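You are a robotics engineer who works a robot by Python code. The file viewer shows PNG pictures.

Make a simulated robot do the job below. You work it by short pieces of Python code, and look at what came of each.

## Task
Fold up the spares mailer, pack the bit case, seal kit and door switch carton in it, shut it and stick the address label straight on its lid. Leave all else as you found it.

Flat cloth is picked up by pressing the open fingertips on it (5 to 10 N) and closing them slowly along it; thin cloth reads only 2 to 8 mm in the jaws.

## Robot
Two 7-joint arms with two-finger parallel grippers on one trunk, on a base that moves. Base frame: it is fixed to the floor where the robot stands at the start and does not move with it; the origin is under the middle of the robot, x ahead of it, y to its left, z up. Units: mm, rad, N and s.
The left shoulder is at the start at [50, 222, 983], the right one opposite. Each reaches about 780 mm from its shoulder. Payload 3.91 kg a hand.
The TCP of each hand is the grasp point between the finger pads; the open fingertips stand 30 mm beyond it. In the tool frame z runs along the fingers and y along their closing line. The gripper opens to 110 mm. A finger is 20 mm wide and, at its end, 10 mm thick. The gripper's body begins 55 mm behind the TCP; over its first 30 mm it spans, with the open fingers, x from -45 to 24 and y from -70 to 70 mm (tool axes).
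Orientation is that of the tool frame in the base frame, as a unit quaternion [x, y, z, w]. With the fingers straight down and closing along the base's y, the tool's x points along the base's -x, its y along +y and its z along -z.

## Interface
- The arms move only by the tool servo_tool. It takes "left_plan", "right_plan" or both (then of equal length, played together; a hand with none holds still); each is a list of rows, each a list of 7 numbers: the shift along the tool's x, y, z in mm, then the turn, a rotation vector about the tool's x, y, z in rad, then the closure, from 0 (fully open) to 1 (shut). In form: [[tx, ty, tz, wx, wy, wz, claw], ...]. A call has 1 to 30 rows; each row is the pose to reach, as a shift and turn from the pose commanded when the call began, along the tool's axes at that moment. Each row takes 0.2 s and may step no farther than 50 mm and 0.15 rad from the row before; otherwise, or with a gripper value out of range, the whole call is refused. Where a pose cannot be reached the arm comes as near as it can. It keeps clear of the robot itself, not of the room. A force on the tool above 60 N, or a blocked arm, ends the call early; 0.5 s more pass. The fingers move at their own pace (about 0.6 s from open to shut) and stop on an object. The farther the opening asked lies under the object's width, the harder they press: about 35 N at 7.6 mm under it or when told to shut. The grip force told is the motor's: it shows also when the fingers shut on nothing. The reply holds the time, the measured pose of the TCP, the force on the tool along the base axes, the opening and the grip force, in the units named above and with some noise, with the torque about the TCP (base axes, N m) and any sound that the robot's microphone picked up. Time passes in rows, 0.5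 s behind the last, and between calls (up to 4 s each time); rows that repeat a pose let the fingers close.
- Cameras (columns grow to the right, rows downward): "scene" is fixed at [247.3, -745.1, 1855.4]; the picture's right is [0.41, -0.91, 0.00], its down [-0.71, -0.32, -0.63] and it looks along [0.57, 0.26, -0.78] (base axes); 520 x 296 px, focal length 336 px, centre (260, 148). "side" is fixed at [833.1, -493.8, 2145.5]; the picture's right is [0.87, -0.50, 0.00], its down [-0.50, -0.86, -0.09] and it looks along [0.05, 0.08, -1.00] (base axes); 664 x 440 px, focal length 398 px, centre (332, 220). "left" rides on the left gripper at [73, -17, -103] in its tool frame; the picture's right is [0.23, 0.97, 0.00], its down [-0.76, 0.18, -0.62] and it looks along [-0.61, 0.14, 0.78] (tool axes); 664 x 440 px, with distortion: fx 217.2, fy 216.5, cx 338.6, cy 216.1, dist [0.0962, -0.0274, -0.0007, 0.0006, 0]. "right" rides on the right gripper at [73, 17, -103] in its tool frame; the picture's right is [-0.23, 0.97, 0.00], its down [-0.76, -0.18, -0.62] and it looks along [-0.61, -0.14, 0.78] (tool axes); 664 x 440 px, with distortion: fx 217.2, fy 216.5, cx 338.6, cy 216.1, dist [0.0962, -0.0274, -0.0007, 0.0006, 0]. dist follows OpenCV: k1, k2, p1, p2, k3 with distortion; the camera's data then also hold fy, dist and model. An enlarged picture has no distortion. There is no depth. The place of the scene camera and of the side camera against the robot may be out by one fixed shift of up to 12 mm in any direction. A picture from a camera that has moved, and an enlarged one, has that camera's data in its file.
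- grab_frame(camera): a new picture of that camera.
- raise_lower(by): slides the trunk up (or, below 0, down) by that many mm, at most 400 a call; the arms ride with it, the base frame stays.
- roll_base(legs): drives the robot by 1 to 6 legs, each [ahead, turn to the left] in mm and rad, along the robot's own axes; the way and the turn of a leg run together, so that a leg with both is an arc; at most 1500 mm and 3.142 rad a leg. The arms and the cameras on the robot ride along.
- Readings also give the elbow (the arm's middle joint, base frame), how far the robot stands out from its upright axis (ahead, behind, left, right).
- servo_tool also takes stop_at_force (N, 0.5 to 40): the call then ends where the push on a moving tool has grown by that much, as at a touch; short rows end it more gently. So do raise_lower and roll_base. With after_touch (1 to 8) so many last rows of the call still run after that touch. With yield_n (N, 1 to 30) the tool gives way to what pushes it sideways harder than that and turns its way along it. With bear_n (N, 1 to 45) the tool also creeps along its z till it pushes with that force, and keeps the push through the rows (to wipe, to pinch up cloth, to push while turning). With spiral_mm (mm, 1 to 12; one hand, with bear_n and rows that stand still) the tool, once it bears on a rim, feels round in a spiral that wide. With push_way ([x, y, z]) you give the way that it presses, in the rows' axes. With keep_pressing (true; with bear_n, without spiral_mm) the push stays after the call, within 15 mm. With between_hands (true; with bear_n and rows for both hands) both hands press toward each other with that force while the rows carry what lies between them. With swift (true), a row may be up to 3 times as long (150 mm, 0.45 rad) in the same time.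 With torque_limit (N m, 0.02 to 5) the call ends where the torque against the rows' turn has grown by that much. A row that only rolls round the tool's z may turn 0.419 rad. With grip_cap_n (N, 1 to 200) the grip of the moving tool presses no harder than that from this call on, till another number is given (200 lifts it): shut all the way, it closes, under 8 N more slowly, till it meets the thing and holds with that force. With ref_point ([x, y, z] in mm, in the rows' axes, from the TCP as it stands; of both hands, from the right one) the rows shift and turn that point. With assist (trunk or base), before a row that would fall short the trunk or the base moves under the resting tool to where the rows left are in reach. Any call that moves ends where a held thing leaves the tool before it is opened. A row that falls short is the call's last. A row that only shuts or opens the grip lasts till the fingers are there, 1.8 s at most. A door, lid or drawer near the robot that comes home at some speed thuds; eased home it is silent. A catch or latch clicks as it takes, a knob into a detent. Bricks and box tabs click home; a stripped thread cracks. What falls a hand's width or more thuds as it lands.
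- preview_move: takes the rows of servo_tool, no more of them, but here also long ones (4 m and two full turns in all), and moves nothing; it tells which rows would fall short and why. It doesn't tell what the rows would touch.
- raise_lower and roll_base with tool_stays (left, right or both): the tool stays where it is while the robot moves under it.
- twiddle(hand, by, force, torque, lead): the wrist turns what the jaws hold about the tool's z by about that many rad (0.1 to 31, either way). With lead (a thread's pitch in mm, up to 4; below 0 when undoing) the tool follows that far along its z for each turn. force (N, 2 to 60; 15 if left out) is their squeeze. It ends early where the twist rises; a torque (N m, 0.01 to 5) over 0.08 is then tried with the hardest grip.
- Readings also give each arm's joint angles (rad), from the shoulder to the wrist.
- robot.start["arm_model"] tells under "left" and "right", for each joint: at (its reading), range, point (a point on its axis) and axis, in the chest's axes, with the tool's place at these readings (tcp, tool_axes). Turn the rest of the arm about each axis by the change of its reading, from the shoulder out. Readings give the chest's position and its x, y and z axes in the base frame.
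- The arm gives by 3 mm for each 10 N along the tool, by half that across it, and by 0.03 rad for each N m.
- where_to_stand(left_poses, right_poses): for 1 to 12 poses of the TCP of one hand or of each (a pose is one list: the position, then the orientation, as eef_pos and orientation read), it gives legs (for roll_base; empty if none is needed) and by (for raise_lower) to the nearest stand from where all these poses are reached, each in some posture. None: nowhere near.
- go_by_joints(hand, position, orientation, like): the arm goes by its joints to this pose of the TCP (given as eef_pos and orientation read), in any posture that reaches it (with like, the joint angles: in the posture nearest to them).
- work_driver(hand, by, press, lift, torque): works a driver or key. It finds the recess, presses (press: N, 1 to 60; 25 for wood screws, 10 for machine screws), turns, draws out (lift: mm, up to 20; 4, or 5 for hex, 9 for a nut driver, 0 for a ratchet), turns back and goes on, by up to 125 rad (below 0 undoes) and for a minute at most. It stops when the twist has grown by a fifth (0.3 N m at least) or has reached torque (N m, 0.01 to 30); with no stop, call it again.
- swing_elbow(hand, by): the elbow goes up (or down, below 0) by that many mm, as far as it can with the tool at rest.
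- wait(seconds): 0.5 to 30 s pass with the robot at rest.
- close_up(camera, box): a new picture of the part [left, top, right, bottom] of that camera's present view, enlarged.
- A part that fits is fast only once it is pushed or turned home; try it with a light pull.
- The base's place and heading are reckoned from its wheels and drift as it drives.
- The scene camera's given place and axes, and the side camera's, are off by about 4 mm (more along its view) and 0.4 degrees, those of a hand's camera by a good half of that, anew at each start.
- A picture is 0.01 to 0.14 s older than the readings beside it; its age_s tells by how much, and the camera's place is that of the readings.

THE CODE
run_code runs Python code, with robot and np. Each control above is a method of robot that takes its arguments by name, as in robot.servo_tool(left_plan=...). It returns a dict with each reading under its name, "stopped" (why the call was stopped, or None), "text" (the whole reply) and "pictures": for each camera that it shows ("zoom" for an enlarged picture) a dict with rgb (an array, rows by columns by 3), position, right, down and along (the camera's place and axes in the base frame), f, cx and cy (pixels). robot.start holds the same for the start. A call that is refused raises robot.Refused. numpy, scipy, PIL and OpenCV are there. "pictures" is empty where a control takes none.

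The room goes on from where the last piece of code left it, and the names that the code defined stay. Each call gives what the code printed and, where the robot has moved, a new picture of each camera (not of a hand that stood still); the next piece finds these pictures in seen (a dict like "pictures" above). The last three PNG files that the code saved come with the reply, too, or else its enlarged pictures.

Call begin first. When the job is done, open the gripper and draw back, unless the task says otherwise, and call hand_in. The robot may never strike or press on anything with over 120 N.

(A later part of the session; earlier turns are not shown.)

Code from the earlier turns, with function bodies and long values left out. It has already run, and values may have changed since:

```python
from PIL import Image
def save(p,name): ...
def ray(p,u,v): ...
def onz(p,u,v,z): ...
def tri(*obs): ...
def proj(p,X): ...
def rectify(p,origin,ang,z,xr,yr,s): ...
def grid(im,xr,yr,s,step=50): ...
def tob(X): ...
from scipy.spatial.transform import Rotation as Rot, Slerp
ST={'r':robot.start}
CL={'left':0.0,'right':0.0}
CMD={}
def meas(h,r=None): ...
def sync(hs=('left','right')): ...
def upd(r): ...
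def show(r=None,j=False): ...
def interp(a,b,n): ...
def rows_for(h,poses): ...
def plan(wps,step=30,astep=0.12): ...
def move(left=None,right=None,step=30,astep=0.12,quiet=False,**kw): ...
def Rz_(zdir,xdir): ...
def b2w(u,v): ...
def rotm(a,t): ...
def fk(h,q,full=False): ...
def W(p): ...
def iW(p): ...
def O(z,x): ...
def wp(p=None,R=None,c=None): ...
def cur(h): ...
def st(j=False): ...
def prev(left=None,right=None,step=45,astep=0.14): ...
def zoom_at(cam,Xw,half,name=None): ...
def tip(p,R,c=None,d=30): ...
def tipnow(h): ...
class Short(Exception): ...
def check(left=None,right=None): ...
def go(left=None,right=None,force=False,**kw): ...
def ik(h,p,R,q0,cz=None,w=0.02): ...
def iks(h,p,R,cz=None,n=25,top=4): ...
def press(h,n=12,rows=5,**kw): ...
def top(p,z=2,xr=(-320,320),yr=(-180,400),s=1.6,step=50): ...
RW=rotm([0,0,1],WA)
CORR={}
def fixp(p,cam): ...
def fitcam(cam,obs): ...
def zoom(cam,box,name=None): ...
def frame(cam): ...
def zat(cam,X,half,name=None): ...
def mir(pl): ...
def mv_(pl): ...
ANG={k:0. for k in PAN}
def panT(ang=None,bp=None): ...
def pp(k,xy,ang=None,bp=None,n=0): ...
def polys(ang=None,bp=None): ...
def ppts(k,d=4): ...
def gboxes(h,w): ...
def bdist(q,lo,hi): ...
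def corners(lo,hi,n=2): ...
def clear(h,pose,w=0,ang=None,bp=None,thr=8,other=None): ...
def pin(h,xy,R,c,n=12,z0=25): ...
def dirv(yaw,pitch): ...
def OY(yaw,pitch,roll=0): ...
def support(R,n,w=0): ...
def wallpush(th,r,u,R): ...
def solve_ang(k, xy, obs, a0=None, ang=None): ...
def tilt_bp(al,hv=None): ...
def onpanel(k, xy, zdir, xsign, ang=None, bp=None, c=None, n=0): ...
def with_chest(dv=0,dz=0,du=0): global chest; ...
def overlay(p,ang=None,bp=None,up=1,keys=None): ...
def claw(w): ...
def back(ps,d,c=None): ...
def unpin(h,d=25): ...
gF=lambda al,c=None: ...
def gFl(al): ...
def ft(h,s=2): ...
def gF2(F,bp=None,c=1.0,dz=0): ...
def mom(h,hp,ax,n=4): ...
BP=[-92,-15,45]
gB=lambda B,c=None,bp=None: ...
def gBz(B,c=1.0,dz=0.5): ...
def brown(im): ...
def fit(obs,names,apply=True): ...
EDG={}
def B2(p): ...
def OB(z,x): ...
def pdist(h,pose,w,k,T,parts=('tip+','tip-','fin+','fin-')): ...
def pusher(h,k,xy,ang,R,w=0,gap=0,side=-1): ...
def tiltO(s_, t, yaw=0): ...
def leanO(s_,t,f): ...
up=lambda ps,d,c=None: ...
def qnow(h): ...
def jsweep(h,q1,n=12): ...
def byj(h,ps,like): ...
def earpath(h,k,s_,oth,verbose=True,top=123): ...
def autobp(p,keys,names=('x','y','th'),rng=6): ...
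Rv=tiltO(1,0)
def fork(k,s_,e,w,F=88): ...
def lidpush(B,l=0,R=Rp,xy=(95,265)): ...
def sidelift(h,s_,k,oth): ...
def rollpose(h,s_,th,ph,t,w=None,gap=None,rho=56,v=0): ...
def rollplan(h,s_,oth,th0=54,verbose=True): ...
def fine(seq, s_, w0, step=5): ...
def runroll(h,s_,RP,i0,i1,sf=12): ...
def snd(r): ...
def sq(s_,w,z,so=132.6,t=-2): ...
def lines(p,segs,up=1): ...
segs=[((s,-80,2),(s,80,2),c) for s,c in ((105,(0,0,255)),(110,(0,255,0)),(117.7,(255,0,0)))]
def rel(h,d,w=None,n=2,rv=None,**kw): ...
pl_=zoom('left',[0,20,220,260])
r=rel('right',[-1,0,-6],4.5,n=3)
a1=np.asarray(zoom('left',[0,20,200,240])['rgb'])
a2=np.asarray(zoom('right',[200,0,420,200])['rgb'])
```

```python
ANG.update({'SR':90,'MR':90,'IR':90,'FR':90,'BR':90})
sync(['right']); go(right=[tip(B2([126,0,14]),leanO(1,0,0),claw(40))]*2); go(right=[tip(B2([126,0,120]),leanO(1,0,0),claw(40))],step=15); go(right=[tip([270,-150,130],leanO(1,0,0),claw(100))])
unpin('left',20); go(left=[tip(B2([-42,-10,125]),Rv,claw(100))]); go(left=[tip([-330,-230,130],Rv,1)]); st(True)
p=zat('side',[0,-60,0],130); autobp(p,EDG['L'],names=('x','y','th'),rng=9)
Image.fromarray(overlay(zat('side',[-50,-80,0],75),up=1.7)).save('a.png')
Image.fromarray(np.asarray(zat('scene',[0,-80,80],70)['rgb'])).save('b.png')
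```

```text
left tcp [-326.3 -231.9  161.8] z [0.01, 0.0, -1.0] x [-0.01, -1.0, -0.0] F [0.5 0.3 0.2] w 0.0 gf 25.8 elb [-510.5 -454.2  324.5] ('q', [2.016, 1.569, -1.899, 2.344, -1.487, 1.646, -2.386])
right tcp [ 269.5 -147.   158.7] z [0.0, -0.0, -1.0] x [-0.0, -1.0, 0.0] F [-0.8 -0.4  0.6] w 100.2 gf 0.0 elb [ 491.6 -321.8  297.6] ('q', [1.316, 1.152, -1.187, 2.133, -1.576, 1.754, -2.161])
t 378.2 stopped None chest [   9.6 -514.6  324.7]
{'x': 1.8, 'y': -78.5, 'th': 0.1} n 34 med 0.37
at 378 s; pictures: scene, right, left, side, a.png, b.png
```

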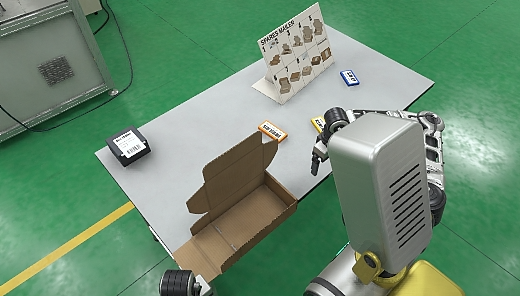

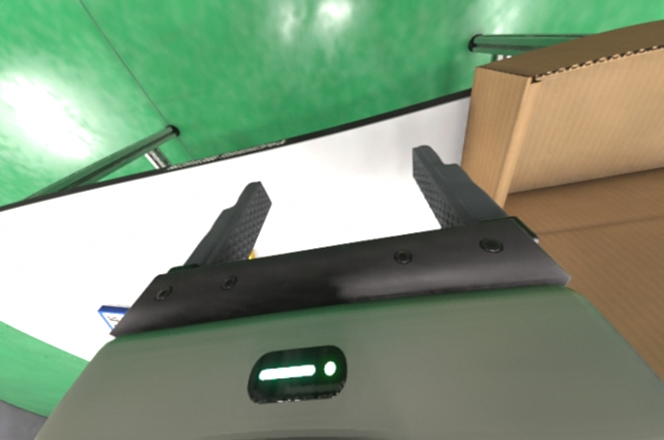

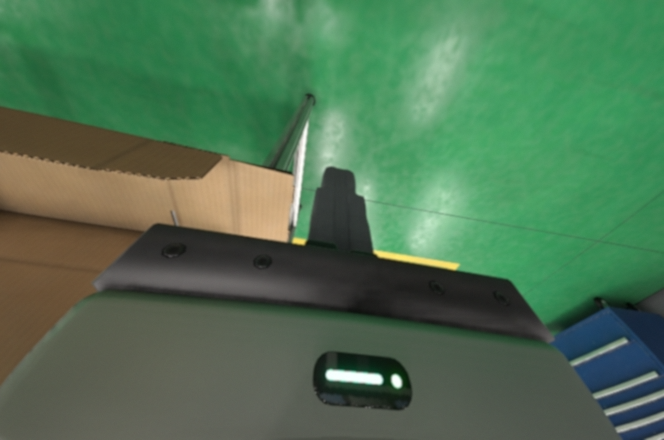

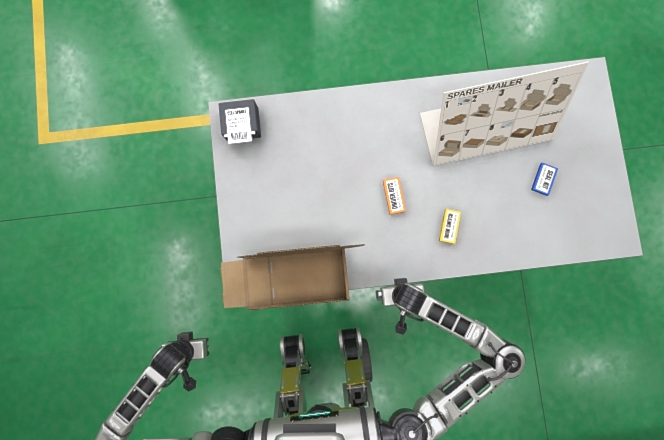

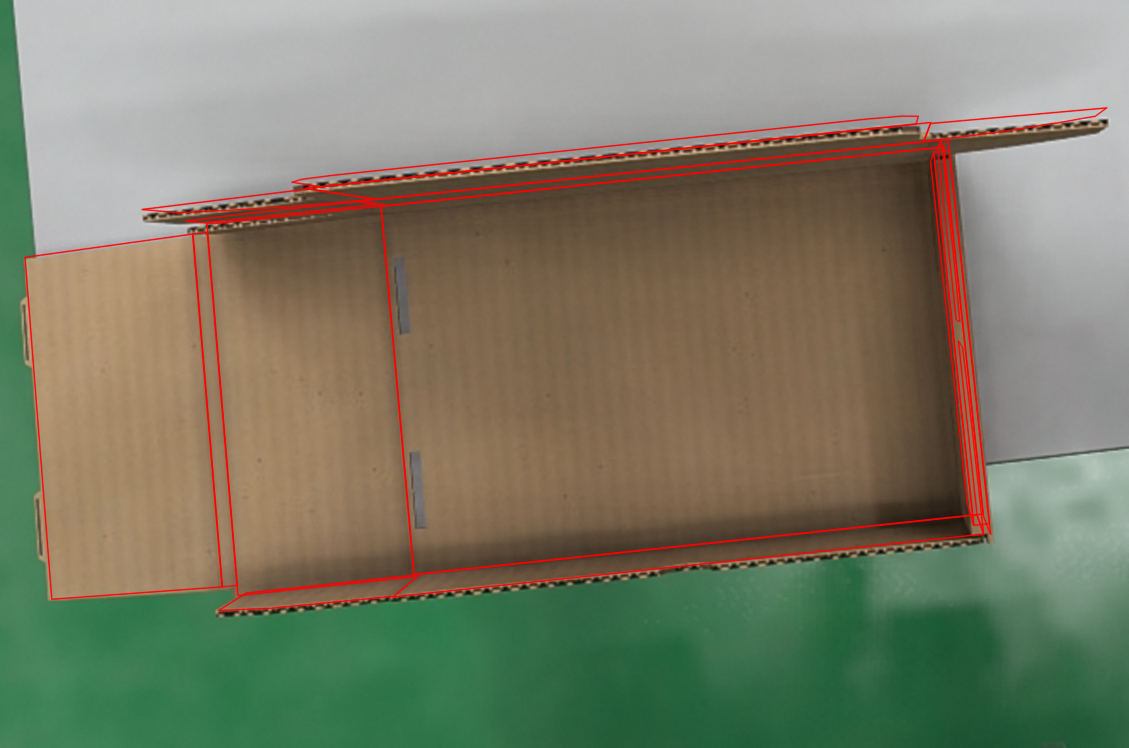

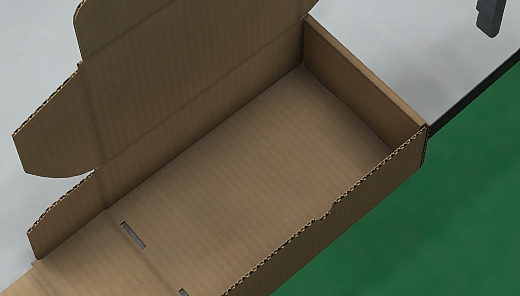

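```python
BP[:]=[1.8,-80.3,-0.4]; ANG.update({'F':88,'B':89})
Rv=tiltO(1,0); pinR=tip(B2([40,-10,2]),Rv,claw(100)); print(clear('right',pinR,100))
go(right=[up(pinR,125)]); pin('right',B2([40,-10,0])[:2],Rv,claw(100),n=25)
sg=[((-a_,b_*26,2),(-a_,b_*59.4,2),(255,0,0)) for a_ in (118,122.8) for b_ in (1,-1)]
Image.fromarray(lines(zat('right',B2([-120,0,2]),110),sg,1.5)).save('a.png')
oth=(*meas('right'),100)
def earpath(h,k,s_,oth,verbose=True,top=134,hz=12):
    out=[]
    for e in [-12]+list(range(0,top-6,15))+[top]:
        R=leanO(s_,np.interp(e,[0,45,105],[38,38,5]),np.interp(e,[0,30,75],[-8,0,15]))
        ps=pusher(h,k,(s_*np.interp(e,[0,60],[184,180]),81.5+np.interp(e,[0,60],[hz+6,hz])),{k:e},R); out.append(ps)
        cl=[c for c in clear(h,ps,0,{k:max(e,0)},other=oth) if not (c[2]==k and c[1][:3] in('tip','fin'))]
        if verbose or cl: print(e,iW(ps[0]+ps[1][:,2]*30),cl)
    return out
pBL=earpath('left','BL',-1,oth,hz=15)
wps=[tip([-250,-110,130],leanO(-1,25,0),1),tip([-232,20,80],leanO(-1,38,-8),1),tip([-205,22,35],leanO(-1,38,-8),1),pBL[0]]
print([c for q in plan({'left':wps})['left'] for c in clear('left',q,0)]); print(check(left=wps+pBL))
```

```text
[(0.0, 'tip+', 'base'), (0.0, 'tip-', 'base'), (3.0, 'tip+', 'table'), (3.0, 'tip-', 'table')]
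[]
pinned [ 42.9 -90.7   2.7]
-12 [-177.2   29.1   21.2] []
0 [-181.5   13.9   21.5] []
15 [-181.7   -1.1   20.3] []
30 [-178.4  -15.1   19. ] []
45 [-171.6  -28.3   17.7] []
60 [-160.9  -39.7   16.4] []
75 [-148.3  -48.6   16.6] []
90 [-133.2  -53.9   16.7] []
105 [-119.8  -55.4   16.7] []
120 [-105.8  -53.6   16.7] []
134 [-91.7 -47.2  16.6] [(19.7, 'body', 'OTHER fin+')]
[(7.4, 'tip-', 'BL')]
(True, 'every row is in reach')
at 386 s; pictures: scene, right, side, a.png
```

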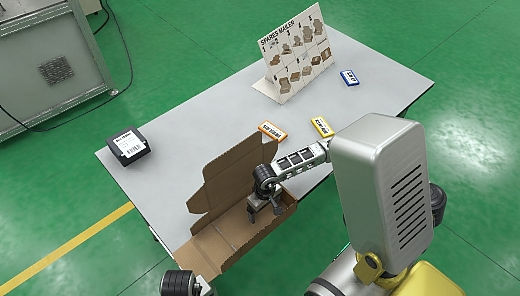

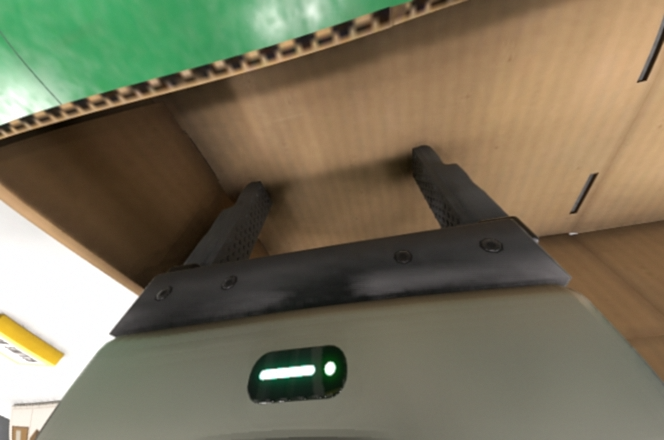

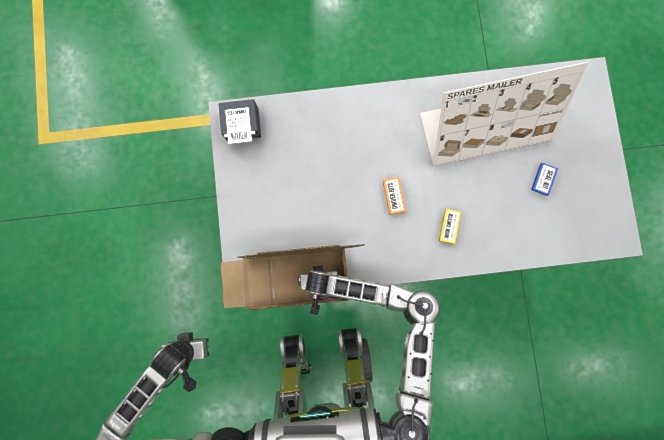

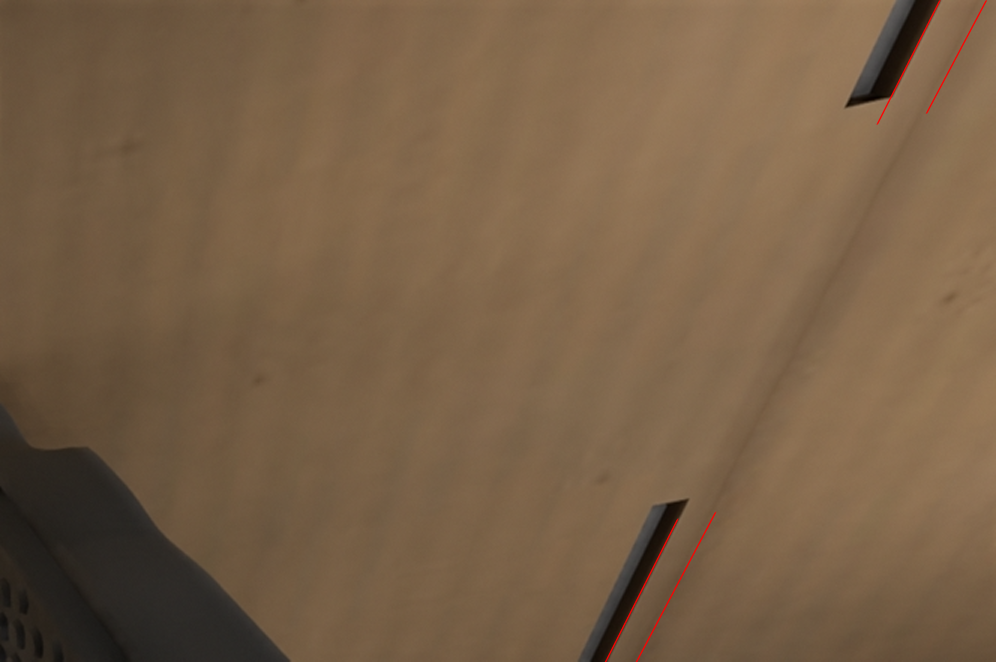

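```python
def shiftcams(du,dv):
    for c in ('side','scene'):
        Rr,_,dt=CORR[c]; CORR[c]=(Rr,None,dt+RW@np.array([du,dv,0]))
shiftcams(2.5,-1); BP[0]+=2.5; BP[1]-=1
pBL=earpath('left','BL',-1,oth,False,hz=15)
go(left=wps[:-1]+[pBL[0]],step=25); st(True)
r=go(left=pBL[1:6],step=6,astep=0.06,stop_at_force=6); st()
Image.fromarray(overlay(zat('side',[-120,-60,40],60),{'BL':60})).save('a.png')
```

```text
134 [-89.2 -48.2  16.6] [(17.2, 'body', 'OTHER fin+')]
left tcp [-191.    27.7   47.1] z [0.61, -0.11, -0.78] x [-0.08, -0.99, 0.08] F [-0.   0.3 -0.2] w 0.0 gf 25.5 elb [-360.8 -232.6  226.7] ('q', [1.147, 0.567, -1.141, 0.902, -1.29, 1.466, -2.997])
right tcp [ 42.8 -90.6  32.7] z [0.0, 0.0, -1.0] x [-0.01, -1.0, 0.0] F [ 4.4 -5.1 23.3] w 99.5 gf 0.1 elb [ 311.2 -186.4  245.1] ('q', [1.279, 0.363, -1.545, 1.635, -1.847, 1.513, -1.836])
t 390.1 stopped None chest [   9.6 -516.   325.2]
left tcp [-169.8  -45.9   45.8] z [0.49, 0.15, -0.86] x [0.07, -0.99, -0.14] F [-0.6  1.7  0. ] w 0.0 gf 25.5 elb [-437.1 -302.3  224.5] 
right tcp [ 42.7 -90.6  32.7] z [0.0, 0.0, -1.0] x [-0.01, -1.0, 0.0] F [ 4.6 -4.  23.8] w 99.5 gf 0.1 elb [ 311.2 -186.4  245.1] 
t 393.9 stopped None chest [   9.5 -516.   325.2]
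at 394 s; pictures: scene, left, side, a.png
```

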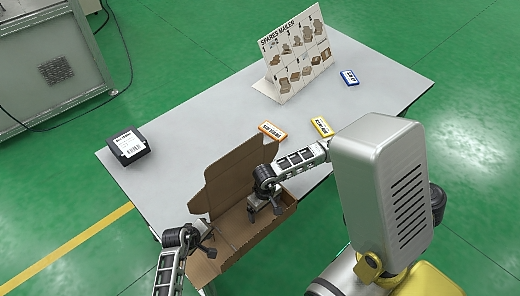

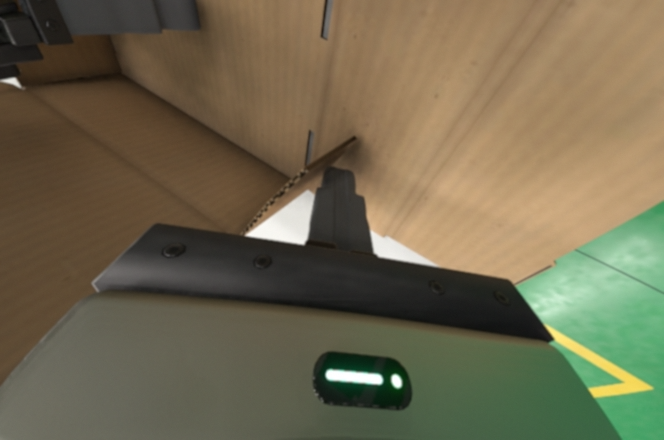

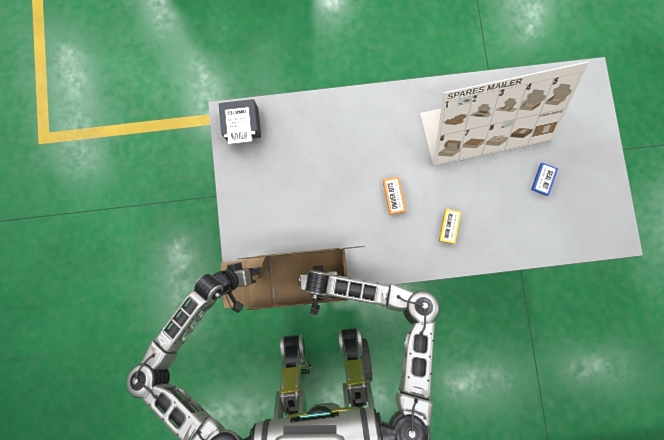

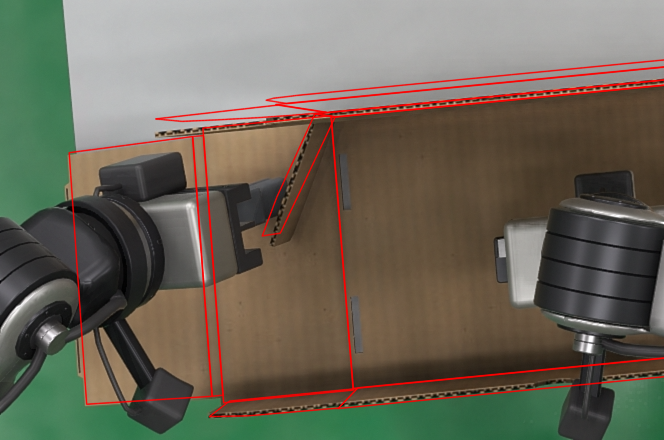

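```python
pBL=earpath('left','BL',-1,oth,False,hz=15,top=130)
r=go(left=pBL[6:],step=6,astep=0.06,stop_at_force=6); st()
go(left=pBL[::-1][1:5],step=9,astep=0.08)
go(left=[tip([-215,-80,110],leanO(-1,15,5),1)])
ANG['BL']=93
print((RW.T@fork('FL',-1,0,4)[1])[:,0])
for e in (0,45,90,115,137): print(e,[c for c in clear('left',fork('FL',-1,e,4),4,{'FL':e},other=oth) if c[2]!='FL'])
go(left=[tip([-215,-150,130],O([0,0,-1],[0.7,-0.7,0]),claw(26)),up(fork('FL',-1,0,26),75)])
Image.fromarray(overlay(zat('side',[-120,-60,40],60))).save('a.png')
r=go(left=[fork('FL',-1,0,26)],step=10,stop_at_force=4); st(True)
print(check(left=[fork('FL',-1,e,4) for e in range(0,138,22)]))
Image.fromarray(overlay(frame('left'),up=1.3)).save('b.png')
```

```text
left tcp [-91.6 -58.7  49.8] z [0.09, 0.26, -0.96] x [0.02, -0.96, -0.26] F [-1.3  1.5  0.4] w 0.0 gf 25.3 elb [-368.2 -235.9  222.3] 
right tcp [ 42.7 -90.6  32.7] z [0.0, 0.0, -1.0] x [-0.01, -1.0, 0.0] F [ 5.3 -3.9 24.5] w 99.5 gf 0.0 elb [ 311.2 -186.4  245.1] 
t 397.7 stopped None chest [   9.4 -516.   325.2]
[ 1. -0.  0.]
0 []
45 []
90 []
115 []
137 [(12.7, 'w2', 'OTHER w2')]
left tcp [-163.  -163.9   54.2] z [0.01, 0.04, -1.0] x [1.0, -0.01, 0.01] F [-0.   0.8  0.7] w 25.9 gf 0.0 elb [-428.5 -284.7  238. ] ('q', [1.094, 0.862, -1.349, 2.15, -1.939, 1.595, -0.349])
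right tcp [ 42.5 -90.4  32.7] z [0.0, 0.0, -1.0] x [-0.01, -1.0, 0.0] F [ 5.6 -4.6 26.1] w 99.5 gf 0.1 elb [ 313.8 -186.4  246. ] ('q', [1.274, 0.36, -1.548, 1.63, -1.852, 1.506, -1.84])
t 407.9 stopped None chest [  10.  -516.5  328.4]
(True, 'every row is in reach')
at 408 s; pictures: scene, left, side, a.png, b.png
```

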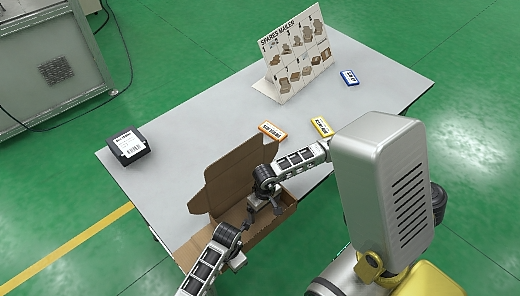

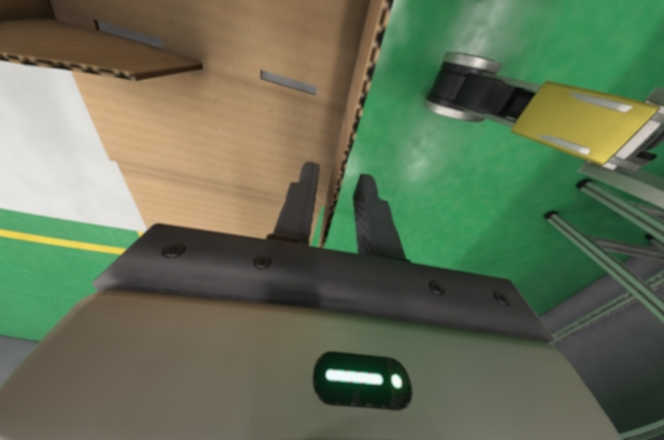

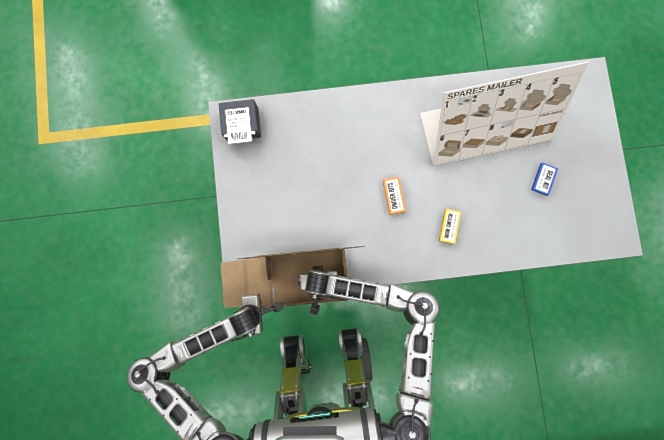

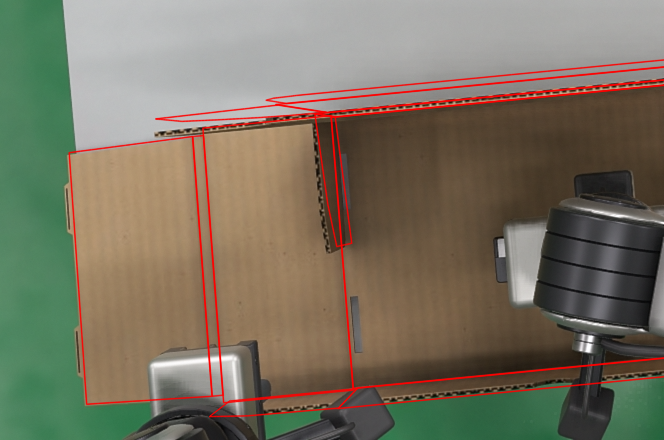

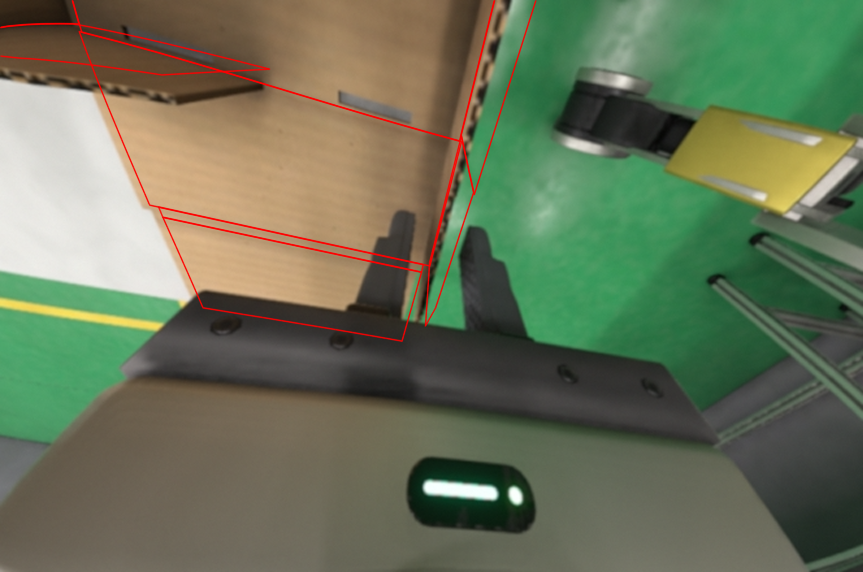

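```python
BP[1]+=1.3; ANG.update({'F':90,'B':90.5,'BL':87})
go(left=[fork('FL',-1,0,3.5,89)]*3); st()
r=go(left=[fork('FL',-1,e,3.5,89) for e in list(range(5,136,5))+[137]],step=6,astep=0.09,stop_at_force=7); st()
assert not r['stopped']
go(left=[fork('FL',-1,e,3.5,90) for e in range(130,94,-7)],step=8,astep=0.12,stop_at_force=7)
go(left=[fork('FL',-1,93,22,90)]*3); go(left=[up(fork('FL',-1,93,22,90),80)],step=15)
ANG['FL']=91
def forkB(k,s_,e,w,lean=12):
    a_=np.radians(lean); return onpanel(k,(s_*186,81.5+62),(-s_*np.sin(a_),-np.cos(a_)),XB*s_,{k:e},None,claw(w))
XB=1
if (RW.T@forkB('BL',-1,90,4)[1])[1,0]>0: XB=-1
print((RW.T@forkB('BL',-1,90,4)[1]))
for e in (87,105,120,138): print(e,[c for c in clear('left',forkB('BL',-1,e,4),4,{'BL':e},other=oth) if c[2]!='BL'])
Image.fromarray(overlay(frame('left'),up=1.3)).save('b.png')
```

```text
left tcp [-163.1 -162.7   53.7] z [0.0, 0.02, -1.0] x [1.0, -0.01, 0.0] F [-1.   0.7  0. ] w 4.2 gf 0.1 elb [-427.4 -283.6  238.1] 
right tcp [ 42.5 -90.4  32.7] z [0.0, 0.0, -1.0] x [-0.01, -1.0, -0.0] F [ 5.6 -4.7 26.5] w 99.5 gf 0.1 elb [ 313.8 -186.4  246. ] 
t 408.6 stopped None chest [  10.  -516.6  328.4]
! left off by 28.6 0.654 stopped stopped in row 22 (left hand): the force on the tool changed by as much as was asked; the commanded pose now lies on the row's line, as far along as the tool got
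left tcp [-111.5 -117.7   52.9] z [0.0, 0.02, -1.0] x [-0.17, -0.98, -0.02] F [-3.2 -1.   0.8] w 4.2 gf 3.4 elb [-379.4 -234.1  252.7] 
right tcp [ 40.7 -91.2  31. ] z [0.0, 0.0, -1.0] x [-0.02, -1.0, -0.0] F [ 3.8 -2.3 24.1] w 99.5 gf 0.1 elb [ 313.8 -186.4  246. ] 
t 413.4 stopped stopped in row 22 (left hand): the force on the tool changed by as much as was asked; the commanded pose now lies on the row's line, as far along as the tool got chest [   9.7 -516.2  328.4]
Traceback (most recent call last):
  File "code75", line 5, in <module>
    assert not r['stopped']
           ^^^^^^^^^^^^^^^^
AssertionError
at 413 s; pictures: scene, left, side
```

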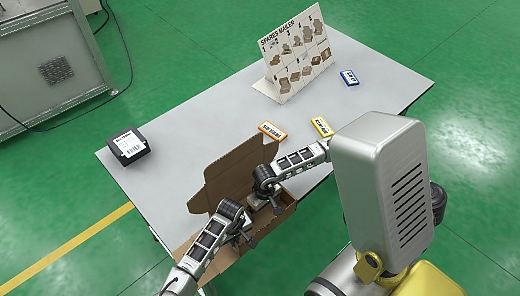

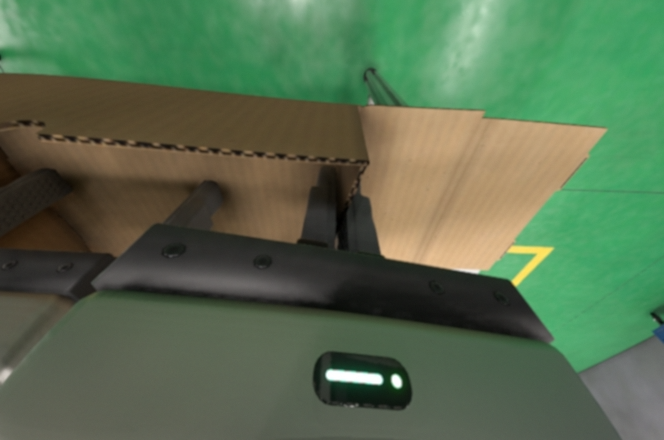

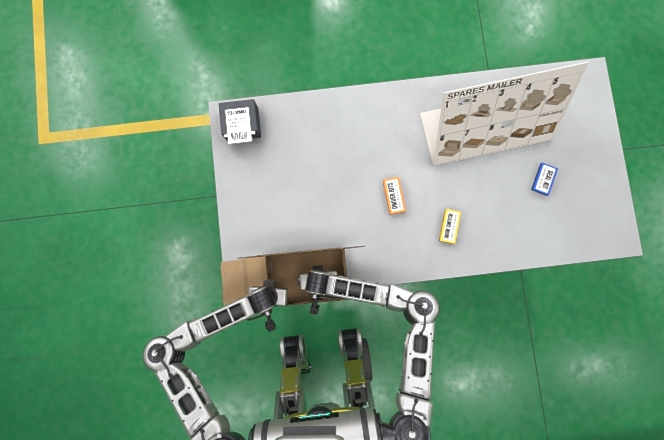

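```python
BP[0]-=1.8; BP[1]-=0.8
r=go(left=[fork('FL',-1,e,4.2,89.5) for e in list(range(103,136,5))+[138]],step=5,astep=0.07,stop_at_force=9); st()
a1=overlay(frame('left'),{'FL':133})
Image.fromarray(a1).save('a.png')
assert not r['stopped']
go(left=[fork('FL',-1,e,4.2,90) for e in range(130,94,-7)],step=8,astep=0.12,stop_at_force=9)
go(left=[fork('FL',-1,93,22,90)]*3); go(left=[up(fork('FL',-1,93,22,90),80)],step=15)
ANG['FL']=91
def forkB(k,s_,e,w,lean=12):
    a_=np.radians(lean); return onpanel(k,(s_*186,81.5+62),(-s_*np.sin(a_),-np.cos(a_)),XB*s_,{k:e},None,claw(w))
XB=1
if (RW.T@forkB('BL',-1,90,4)[1])[1,0]>0: XB=-1
print((RW.T@forkB('BL',-1,90,4)[1]))
for e in (87,105,120,138): print(e,[c for c in clear('left',forkB('BL',-1,e,4),4,{'BL':e},other=oth) if c[2]!='BL'])
Image.fromarray(overlay(frame('left'),up=1.3)).save('b.png')
```

```text
left tcp [ -89.2 -130.1   52.4] z [0.0, 0.01, -1.0] x [-0.75, -0.66, -0.01] F [-8.2 -0.3  4.7] w 4.3 gf 4.0 elb [-363.1 -220.   258.5] 
right tcp [ 40.7 -91.2  31. ] z [0.0, 0.0, -1.0] x [-0.02, -1.0, -0.0] F [ 5.  -3.  26.1] w 99.5 gf 0.0 elb [ 313.8 -186.4  246. ] 
t 416.9 stopped None chest [   8.3 -516.2  328.7]
[[-0.  -1.   0. ]
 [-1.   0.   0.2]
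 [-0.2  0.  -1. ]]
87 []
105 []
120 [(-1.8, 'w2', 'OTHER w2'), (1.9, 'cam', 'OTHER body'), (3.2, 'cam', 'OTHER cam'), (5.7, 'body', 'OTHER body'), (8.1, 'cam', 'OTHER w2'), (14.5, 'cam', 'OTHER wrist'), (18.8, 'w2', 'OTHER wrist')]
138 [(-26.3, 'cam', 'OTHER wrist'), (-22.7, 'w2', 'OTHER w2'), (-9.1, 'body', 'lid'), (-7.8, 'cam', 'OTHER body'), (-3.7, 'wrist', 'OTHER w2'), (-3.2, 'w2', 'lid'), (-2.5, 'w2', 'T'), (-0.2, 'cam', 'OTHER motor'), (2.6, 'cam', 'OTHER w2'), (3.0, 'motor', 'lid'), (6.2, 'wrist', 'lid'), (8.2, 'w2', 'OTHER wrist'), (12.6, 'wrist', 'OTHER wrist'), (15.4, 'body', 'OTHER body'), (18.1, 'cam', 'OTHER cam')]
at 422 s; pictures: scene, left, side, a.png, b.png
```

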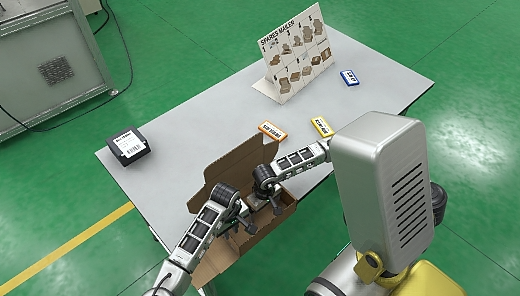

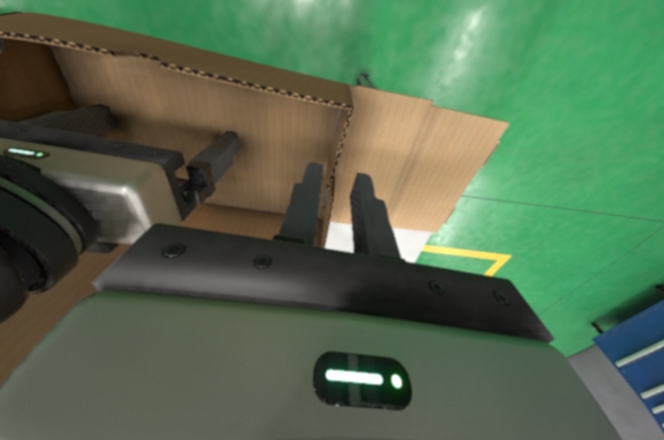

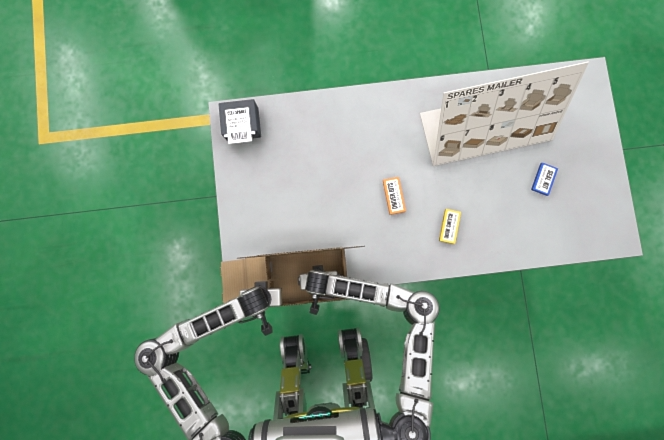

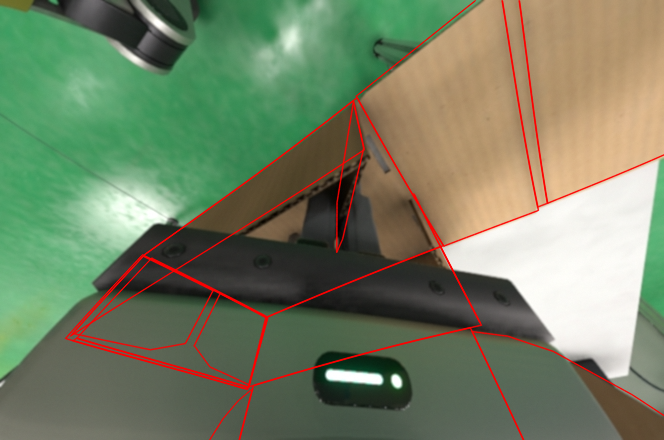

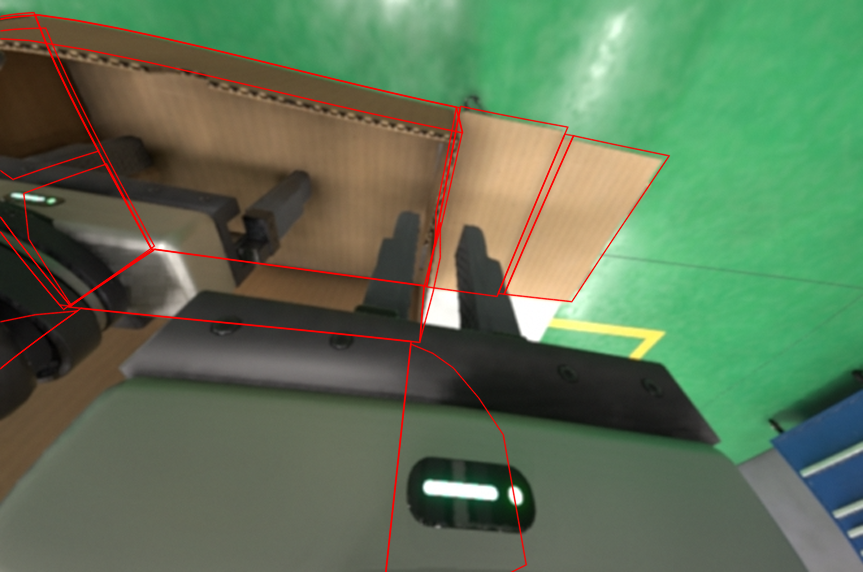

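```python
go(left=[tip([-300,-170,140],leanO(-1,0,0),1)])
p=zat('side',[0,-60,0],130); autobp(p,EDG['L'],names=('x','y'),rng=7)
Image.fromarray(overlay(zat('side',[-100,-80,40],56),up=1.6)).save('a.png')
Image.fromarray(overlay(zat('right',B2([-124,0,40]),170),up=1.2)).save('b.png')
```

```text
{'x': 3.7, 'y': -79.2} n 34 med 0.37
at 424 s; pictures: scene, left, side, a.png, b.png
```

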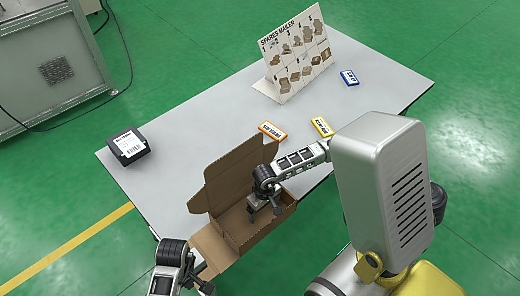

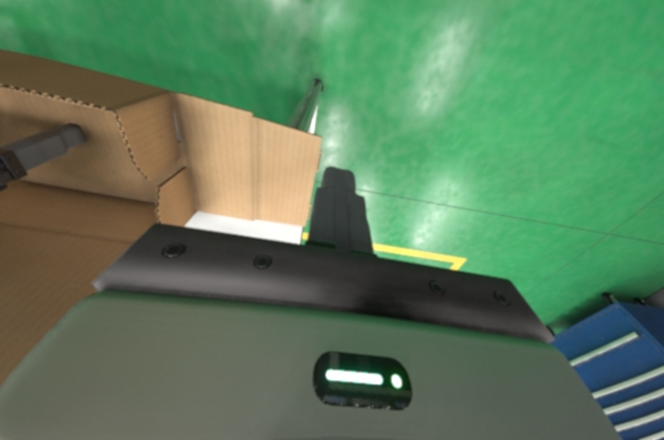

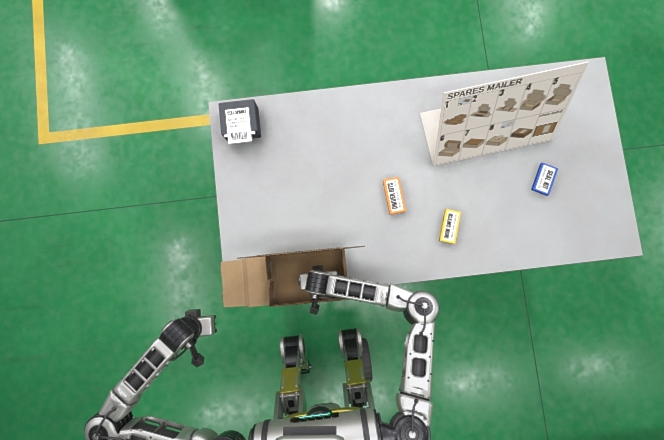

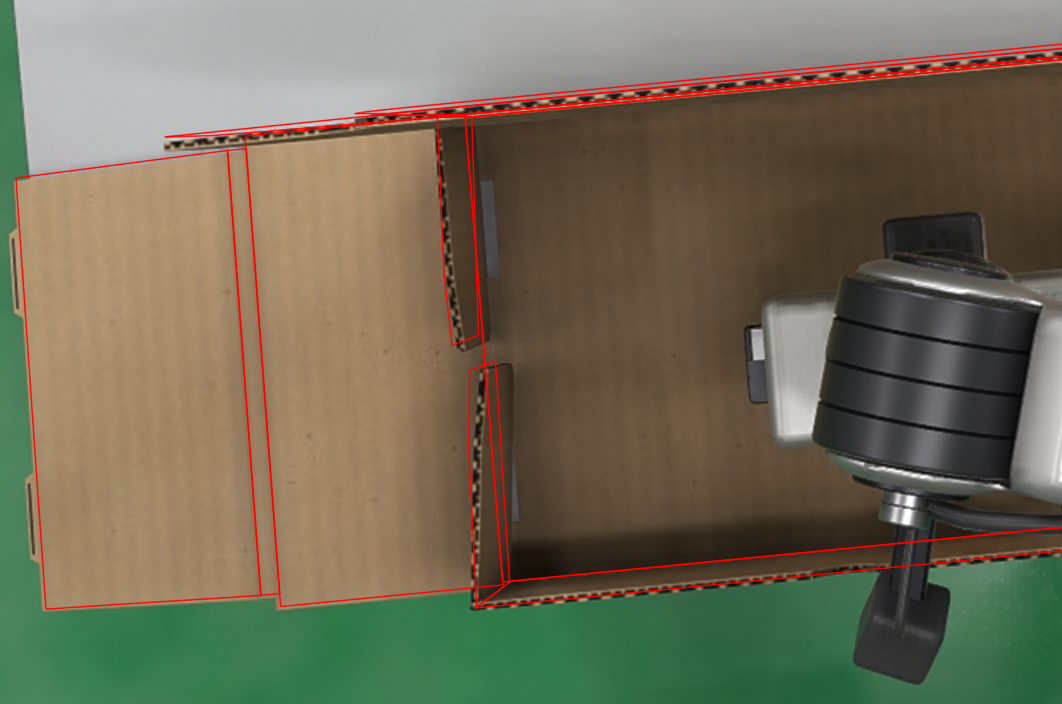

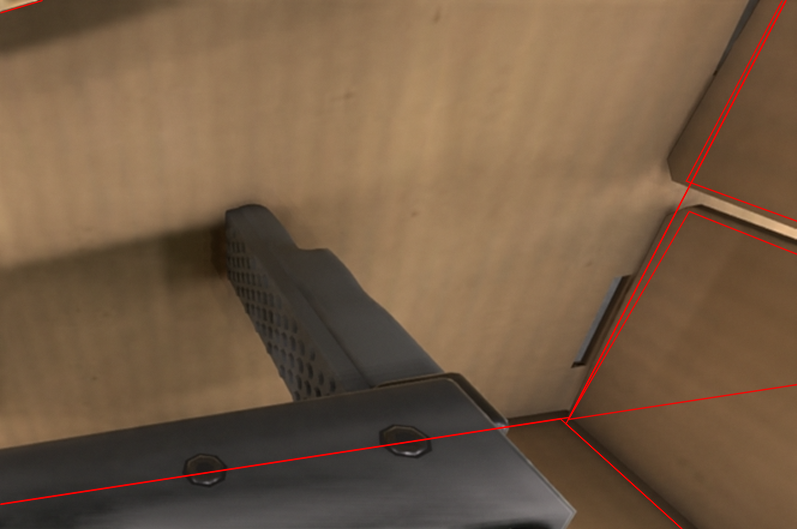

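```python
ANG.update({'F':90.3,'B':90.6,'BL':90,'FL':94}); BP[1]=-79.8
oth=(*meas('right'),100)
R0=OY(55,0)
pS=sidelift('left',-1,'SL',oth)
wps=[tip([-280,-170,120],OY(20,55,-0),1),tip([-280,-170,110],OY(10,30),1),tip([-240,-205,30],OY(40,5),1),tip([-216,-198,-22],R0,1)]
print([c for q in plan({'left':wps})['left'] for c in clear('left',q,0)])
print(check(left=wps+[tip([-186,-152,-22],R0,1)]+pS))
go(left=wps); go(left=[tip([-186,-152,-22],R0,1)],step=10,stop_at_force=4); st(True)
r=go(left=[tip([-186,-152,-8],R0,1)]+pS[:4],step=5,stop_at_force=10); st()
Image.fromarray(overlay(zat('side',[-130,-70,40],70),{'SL':45},up=1.3)).save('a.png')
```

```text
10 [-187.8 -150.5   -0.2] [(3.1, 'tip-', 'ML'), (4.7, 'tip-', 'IL'), (6.7, 'tip-', 'table'), (6.9, 'tip+', 'ML')]
20 [-186.6 -148.8   10. ] [(5.1, 'tip-', 'table'), (6.2, 'tip-', 'ML'), (7.2, 'tip+', 'ML')]
30 [-183.6 -147.1   20.2] [(7.8, 'tip+', 'ML'), (7.8, 'tip-', 'ML')]
45 [-175.8 -144.5   34.4] []
60 [-163.8 -144.6   46.6] []
75 [-151.  -144.7   55.4] []
88 [-136.1 -144.8   60.3] [(5.4, 'tip+', 'FL'), (6.9, 'tip+', 'ML')]
[]
(False, 'left hand would fall short: row 4 (row 4: joint 7 at its end (1 is at the shoulder); short by 12.0 mm and 0.07 rad; another posture of the arm reaches the last pose; with assist the robot looks for a place from which the rows are in reach)')
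PREVIEW: left hand would fall short: row 4 (row 4: joint 7 at its end (1 is at the shoulder); short by 12.0 mm and 0.07 rad; another posture of the arm reaches the last pose; with assist the robot looks for a place from which the rows are in reach)
Traceback (most recent call last):
  File "code78", line 9, in <module>
    go(left=wps); go(left=[tip([-186,-152,-22],R0,1)],step=10,stop_at_force=4); st(True)
    ~~^^^^^^^^^^
  File "code16", line 13, in go
    if not force: raise Short(t)
                  ^^^^^^^^^^^^^^
Short: left hand would fall short: row 4 (row 4: joint 7 at its end (1 is at the shoulder); short by 12.0 mm and 0.07 rad; another posture of the arm reaches the last pose; with assist the robot looks for a place from which the rows are in reach)
at 424 s; pictures: scene, side
```

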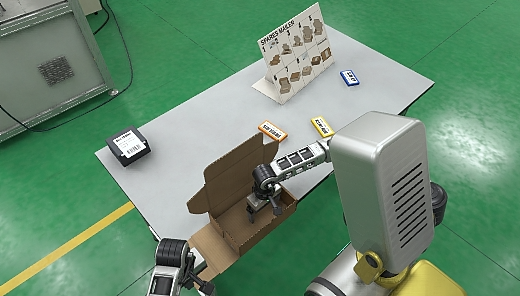

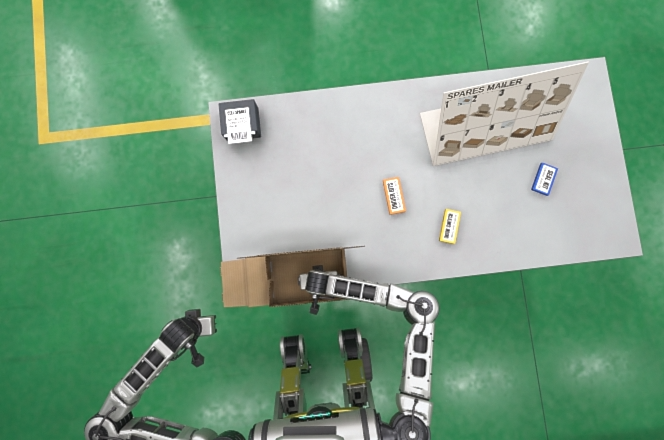

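```python
st(True)
def sidelift(h,s_,k,oth,yaw,roll=0,verbose=False):
    out=[]
    for th in (10,20,30,45,60,75,88,92):
        R=OY(yaw,np.interp(th,[20,88],[0,15]),roll)
        ps=pusher(h,k,(s_*(126.5+np.interp(th,[0,60],[64,60])),np.interp(th,[10,45],[-73,-67])),{k:th},R); out.append(ps)
        cl=[c for c in clear(h,ps,0,{k:th},other=oth,thr=4) if c[1][:3] not in('tip','fin') or c[2]=='table']
        if cl: print(th,cl)
    return out
for yaw in (55,48,42):
    R0=OY(yaw,0); pS=sidelift('left',-1,'SL',oth,yaw)
    for name,wps in (('a',[tip([-280,-170,120],OY(20,55),1),tip([-280,-170,110],OY(10,30),1),tip([-240,-205,30],OY(35,5),1),tip([-212,-185,-22],R0,1)]),('b',[tip([-280,-170,120],OY(20,55),1),tip([-260,-200,60],OY(20,20),1),tip([-225,-205,-22],OY(25,0),1),tip([-212,-185,-22],R0,1)])):
        print(yaw,name,check(left=wps+[tip([-186,-152,-22],R0,1)]+pS),[c for q in plan({'left':wps})['left'] for c in clear('left',q,0)])
```

```text
left tcp [-298.7 -172.8  168.9] z [0.0, -0.0, -1.0] x [-0.01, -1.0, 0.0] F [ 0.1 -0.3 -0.2] w 0.1 gf 27.8 elb [-496.1 -375.4  314.9] ('q', [1.372, 1.304, -1.239, 2.159, -1.534, 1.714, -2.316])
right tcp [ 40.6 -91.1  31. ] z [0.0, 0.0, -1.0] x [-0.02, -1.0, -0.0] F [ 3.6 -2.5 25.4] w 99.5 gf 0.1 elb [ 313.8 -186.4  246. ] ('q', [1.274, 0.36, -1.548, 1.628, -1.854, 1.506, -1.836])
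t 424.0 stopped None chest [  10.4 -516.1  327.8]
55 a (True, 'every row is in reach') []
55 b (True, 'every row is in reach') []
48 a (True, 'every row is in reach') []
48 b (True, 'every row is in reach') []
42 a (True, 'every row is in reach') []
42 b (True, 'every row is in reach') []
at 424 s; pictures: scene, side
```

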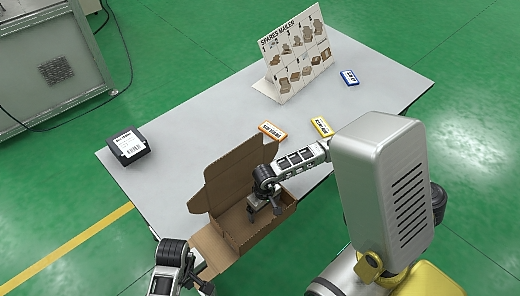

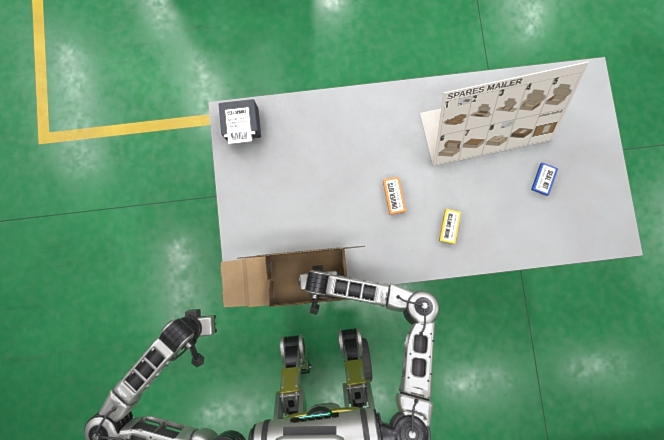

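```python
yaw=48; R0=OY(yaw,0); pS=sidelift('left',-1,'SL',oth,yaw)
wps=[tip([-280,-170,120],OY(20,55),1),tip([-280,-170,110],OY(10,30),1),tip([-240,-205,30],OY(35,5),1),tip([-212,-185,-22],R0,1)]
go(left=wps); r=go(left=[tip([-186,-152,-22],R0,1)],step=10,stop_at_force=4); st(True); assert not r['stopped']
r=go(left=[tip([-186,-152,-8],R0,1)]+pS[:4],step=5,stop_at_force=10); st(); assert not r['stopped']
a1=overlay(zat('side',[-130,-70,40],56),{'SL':45})
r=go(left=pS[4:],step=5,stop_at_force=7); st(True)
a2=overlay(zat('side',[-130,-70,40],56),{'SL':90})
Image.fromarray(np.hstack([a1,a2])).save('a.png')
```

```text
left tcp [-205.8 -175.7  -21.5] z [0.67, 0.75, -0.0] x [0.0, 0.0, 1.0] F [ 0.   0.7 -0.5] w 0.1 gf 27.0 elb [-446.1 -523.1  145. ] ('q', [-0.363, 0.922, -0.497, 1.782, 0.269, 0.586, -2.852])
right tcp [ 40.5 -91.   31. ] z [-0.0, 0.0, -1.0] x [-0.01, -1.0, -0.0] F [ 3.5 -3.5 25.8] w 99.5 gf 0.1 elb [ 310.  -184.3  245.7] ('q', [1.274, 0.36, -1.546, 1.627, -1.852, 1.506, -1.836])
t 433.7 stopped None chest [   9.3 -516.7  327.4]
left tcp [-192.9 -168.8   38.1] z [0.66, 0.74, -0.1] x [0.06, 0.07, 1.0] F [-1.1 -2.  -1.9] w 0.1 gf 27.3 elb [-453.3 -540.1  164.6] 
right tcp [ 42.1 -89.2  31.9] z [0.0, 0.0, -1.0] x [-0.02, -1.0, -0.0] F [ 3.3 -2.8 25.9] w 99.5 gf 0.1 elb [ 310.  -184.3  245.7] 
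t 437.3 stopped None chest [   9.1 -516.7  327.9]
! left off by 5.1 0.013 stopped stopped in row 13 (left hand): the force on the tool changed by as much as was asked; the commanded pose now lies on the row's line, as far along as the tool got
left tcp [-153.5 -168.4   67.1] z [0.64, 0.72, -0.27] x [0.17, 0.2, 0.96] F [-4.4  0.3 -3.2] w 0.1 gf 27.1 elb [-468.5 -509.8  178.7] ('q', [-0.36, 1.059, -0.386, 2.309, 0.065, -0.136, -2.501])
right tcp [ 42.1 -89.2  31.9] z [0.0, 0.0, -1.0] x [-0.01, -1.0, -0.0] F [ 2.4 -2.4 24.8] w 99.5 gf 0.0 elb [ 310.  -184.3  245.7] ('q', [1.274, 0.36, -1.546, 1.627, -1.854, 1.506, -1.834])
t 440.6 stopped stopped in row 13 (left hand): the force on the tool changed by as much as was asked; the commanded pose now lies on the row's line, as far along as the tool got chest [   9.  -516.5  327.9]
at 441 s; pictures: scene, left, side, a.png
```

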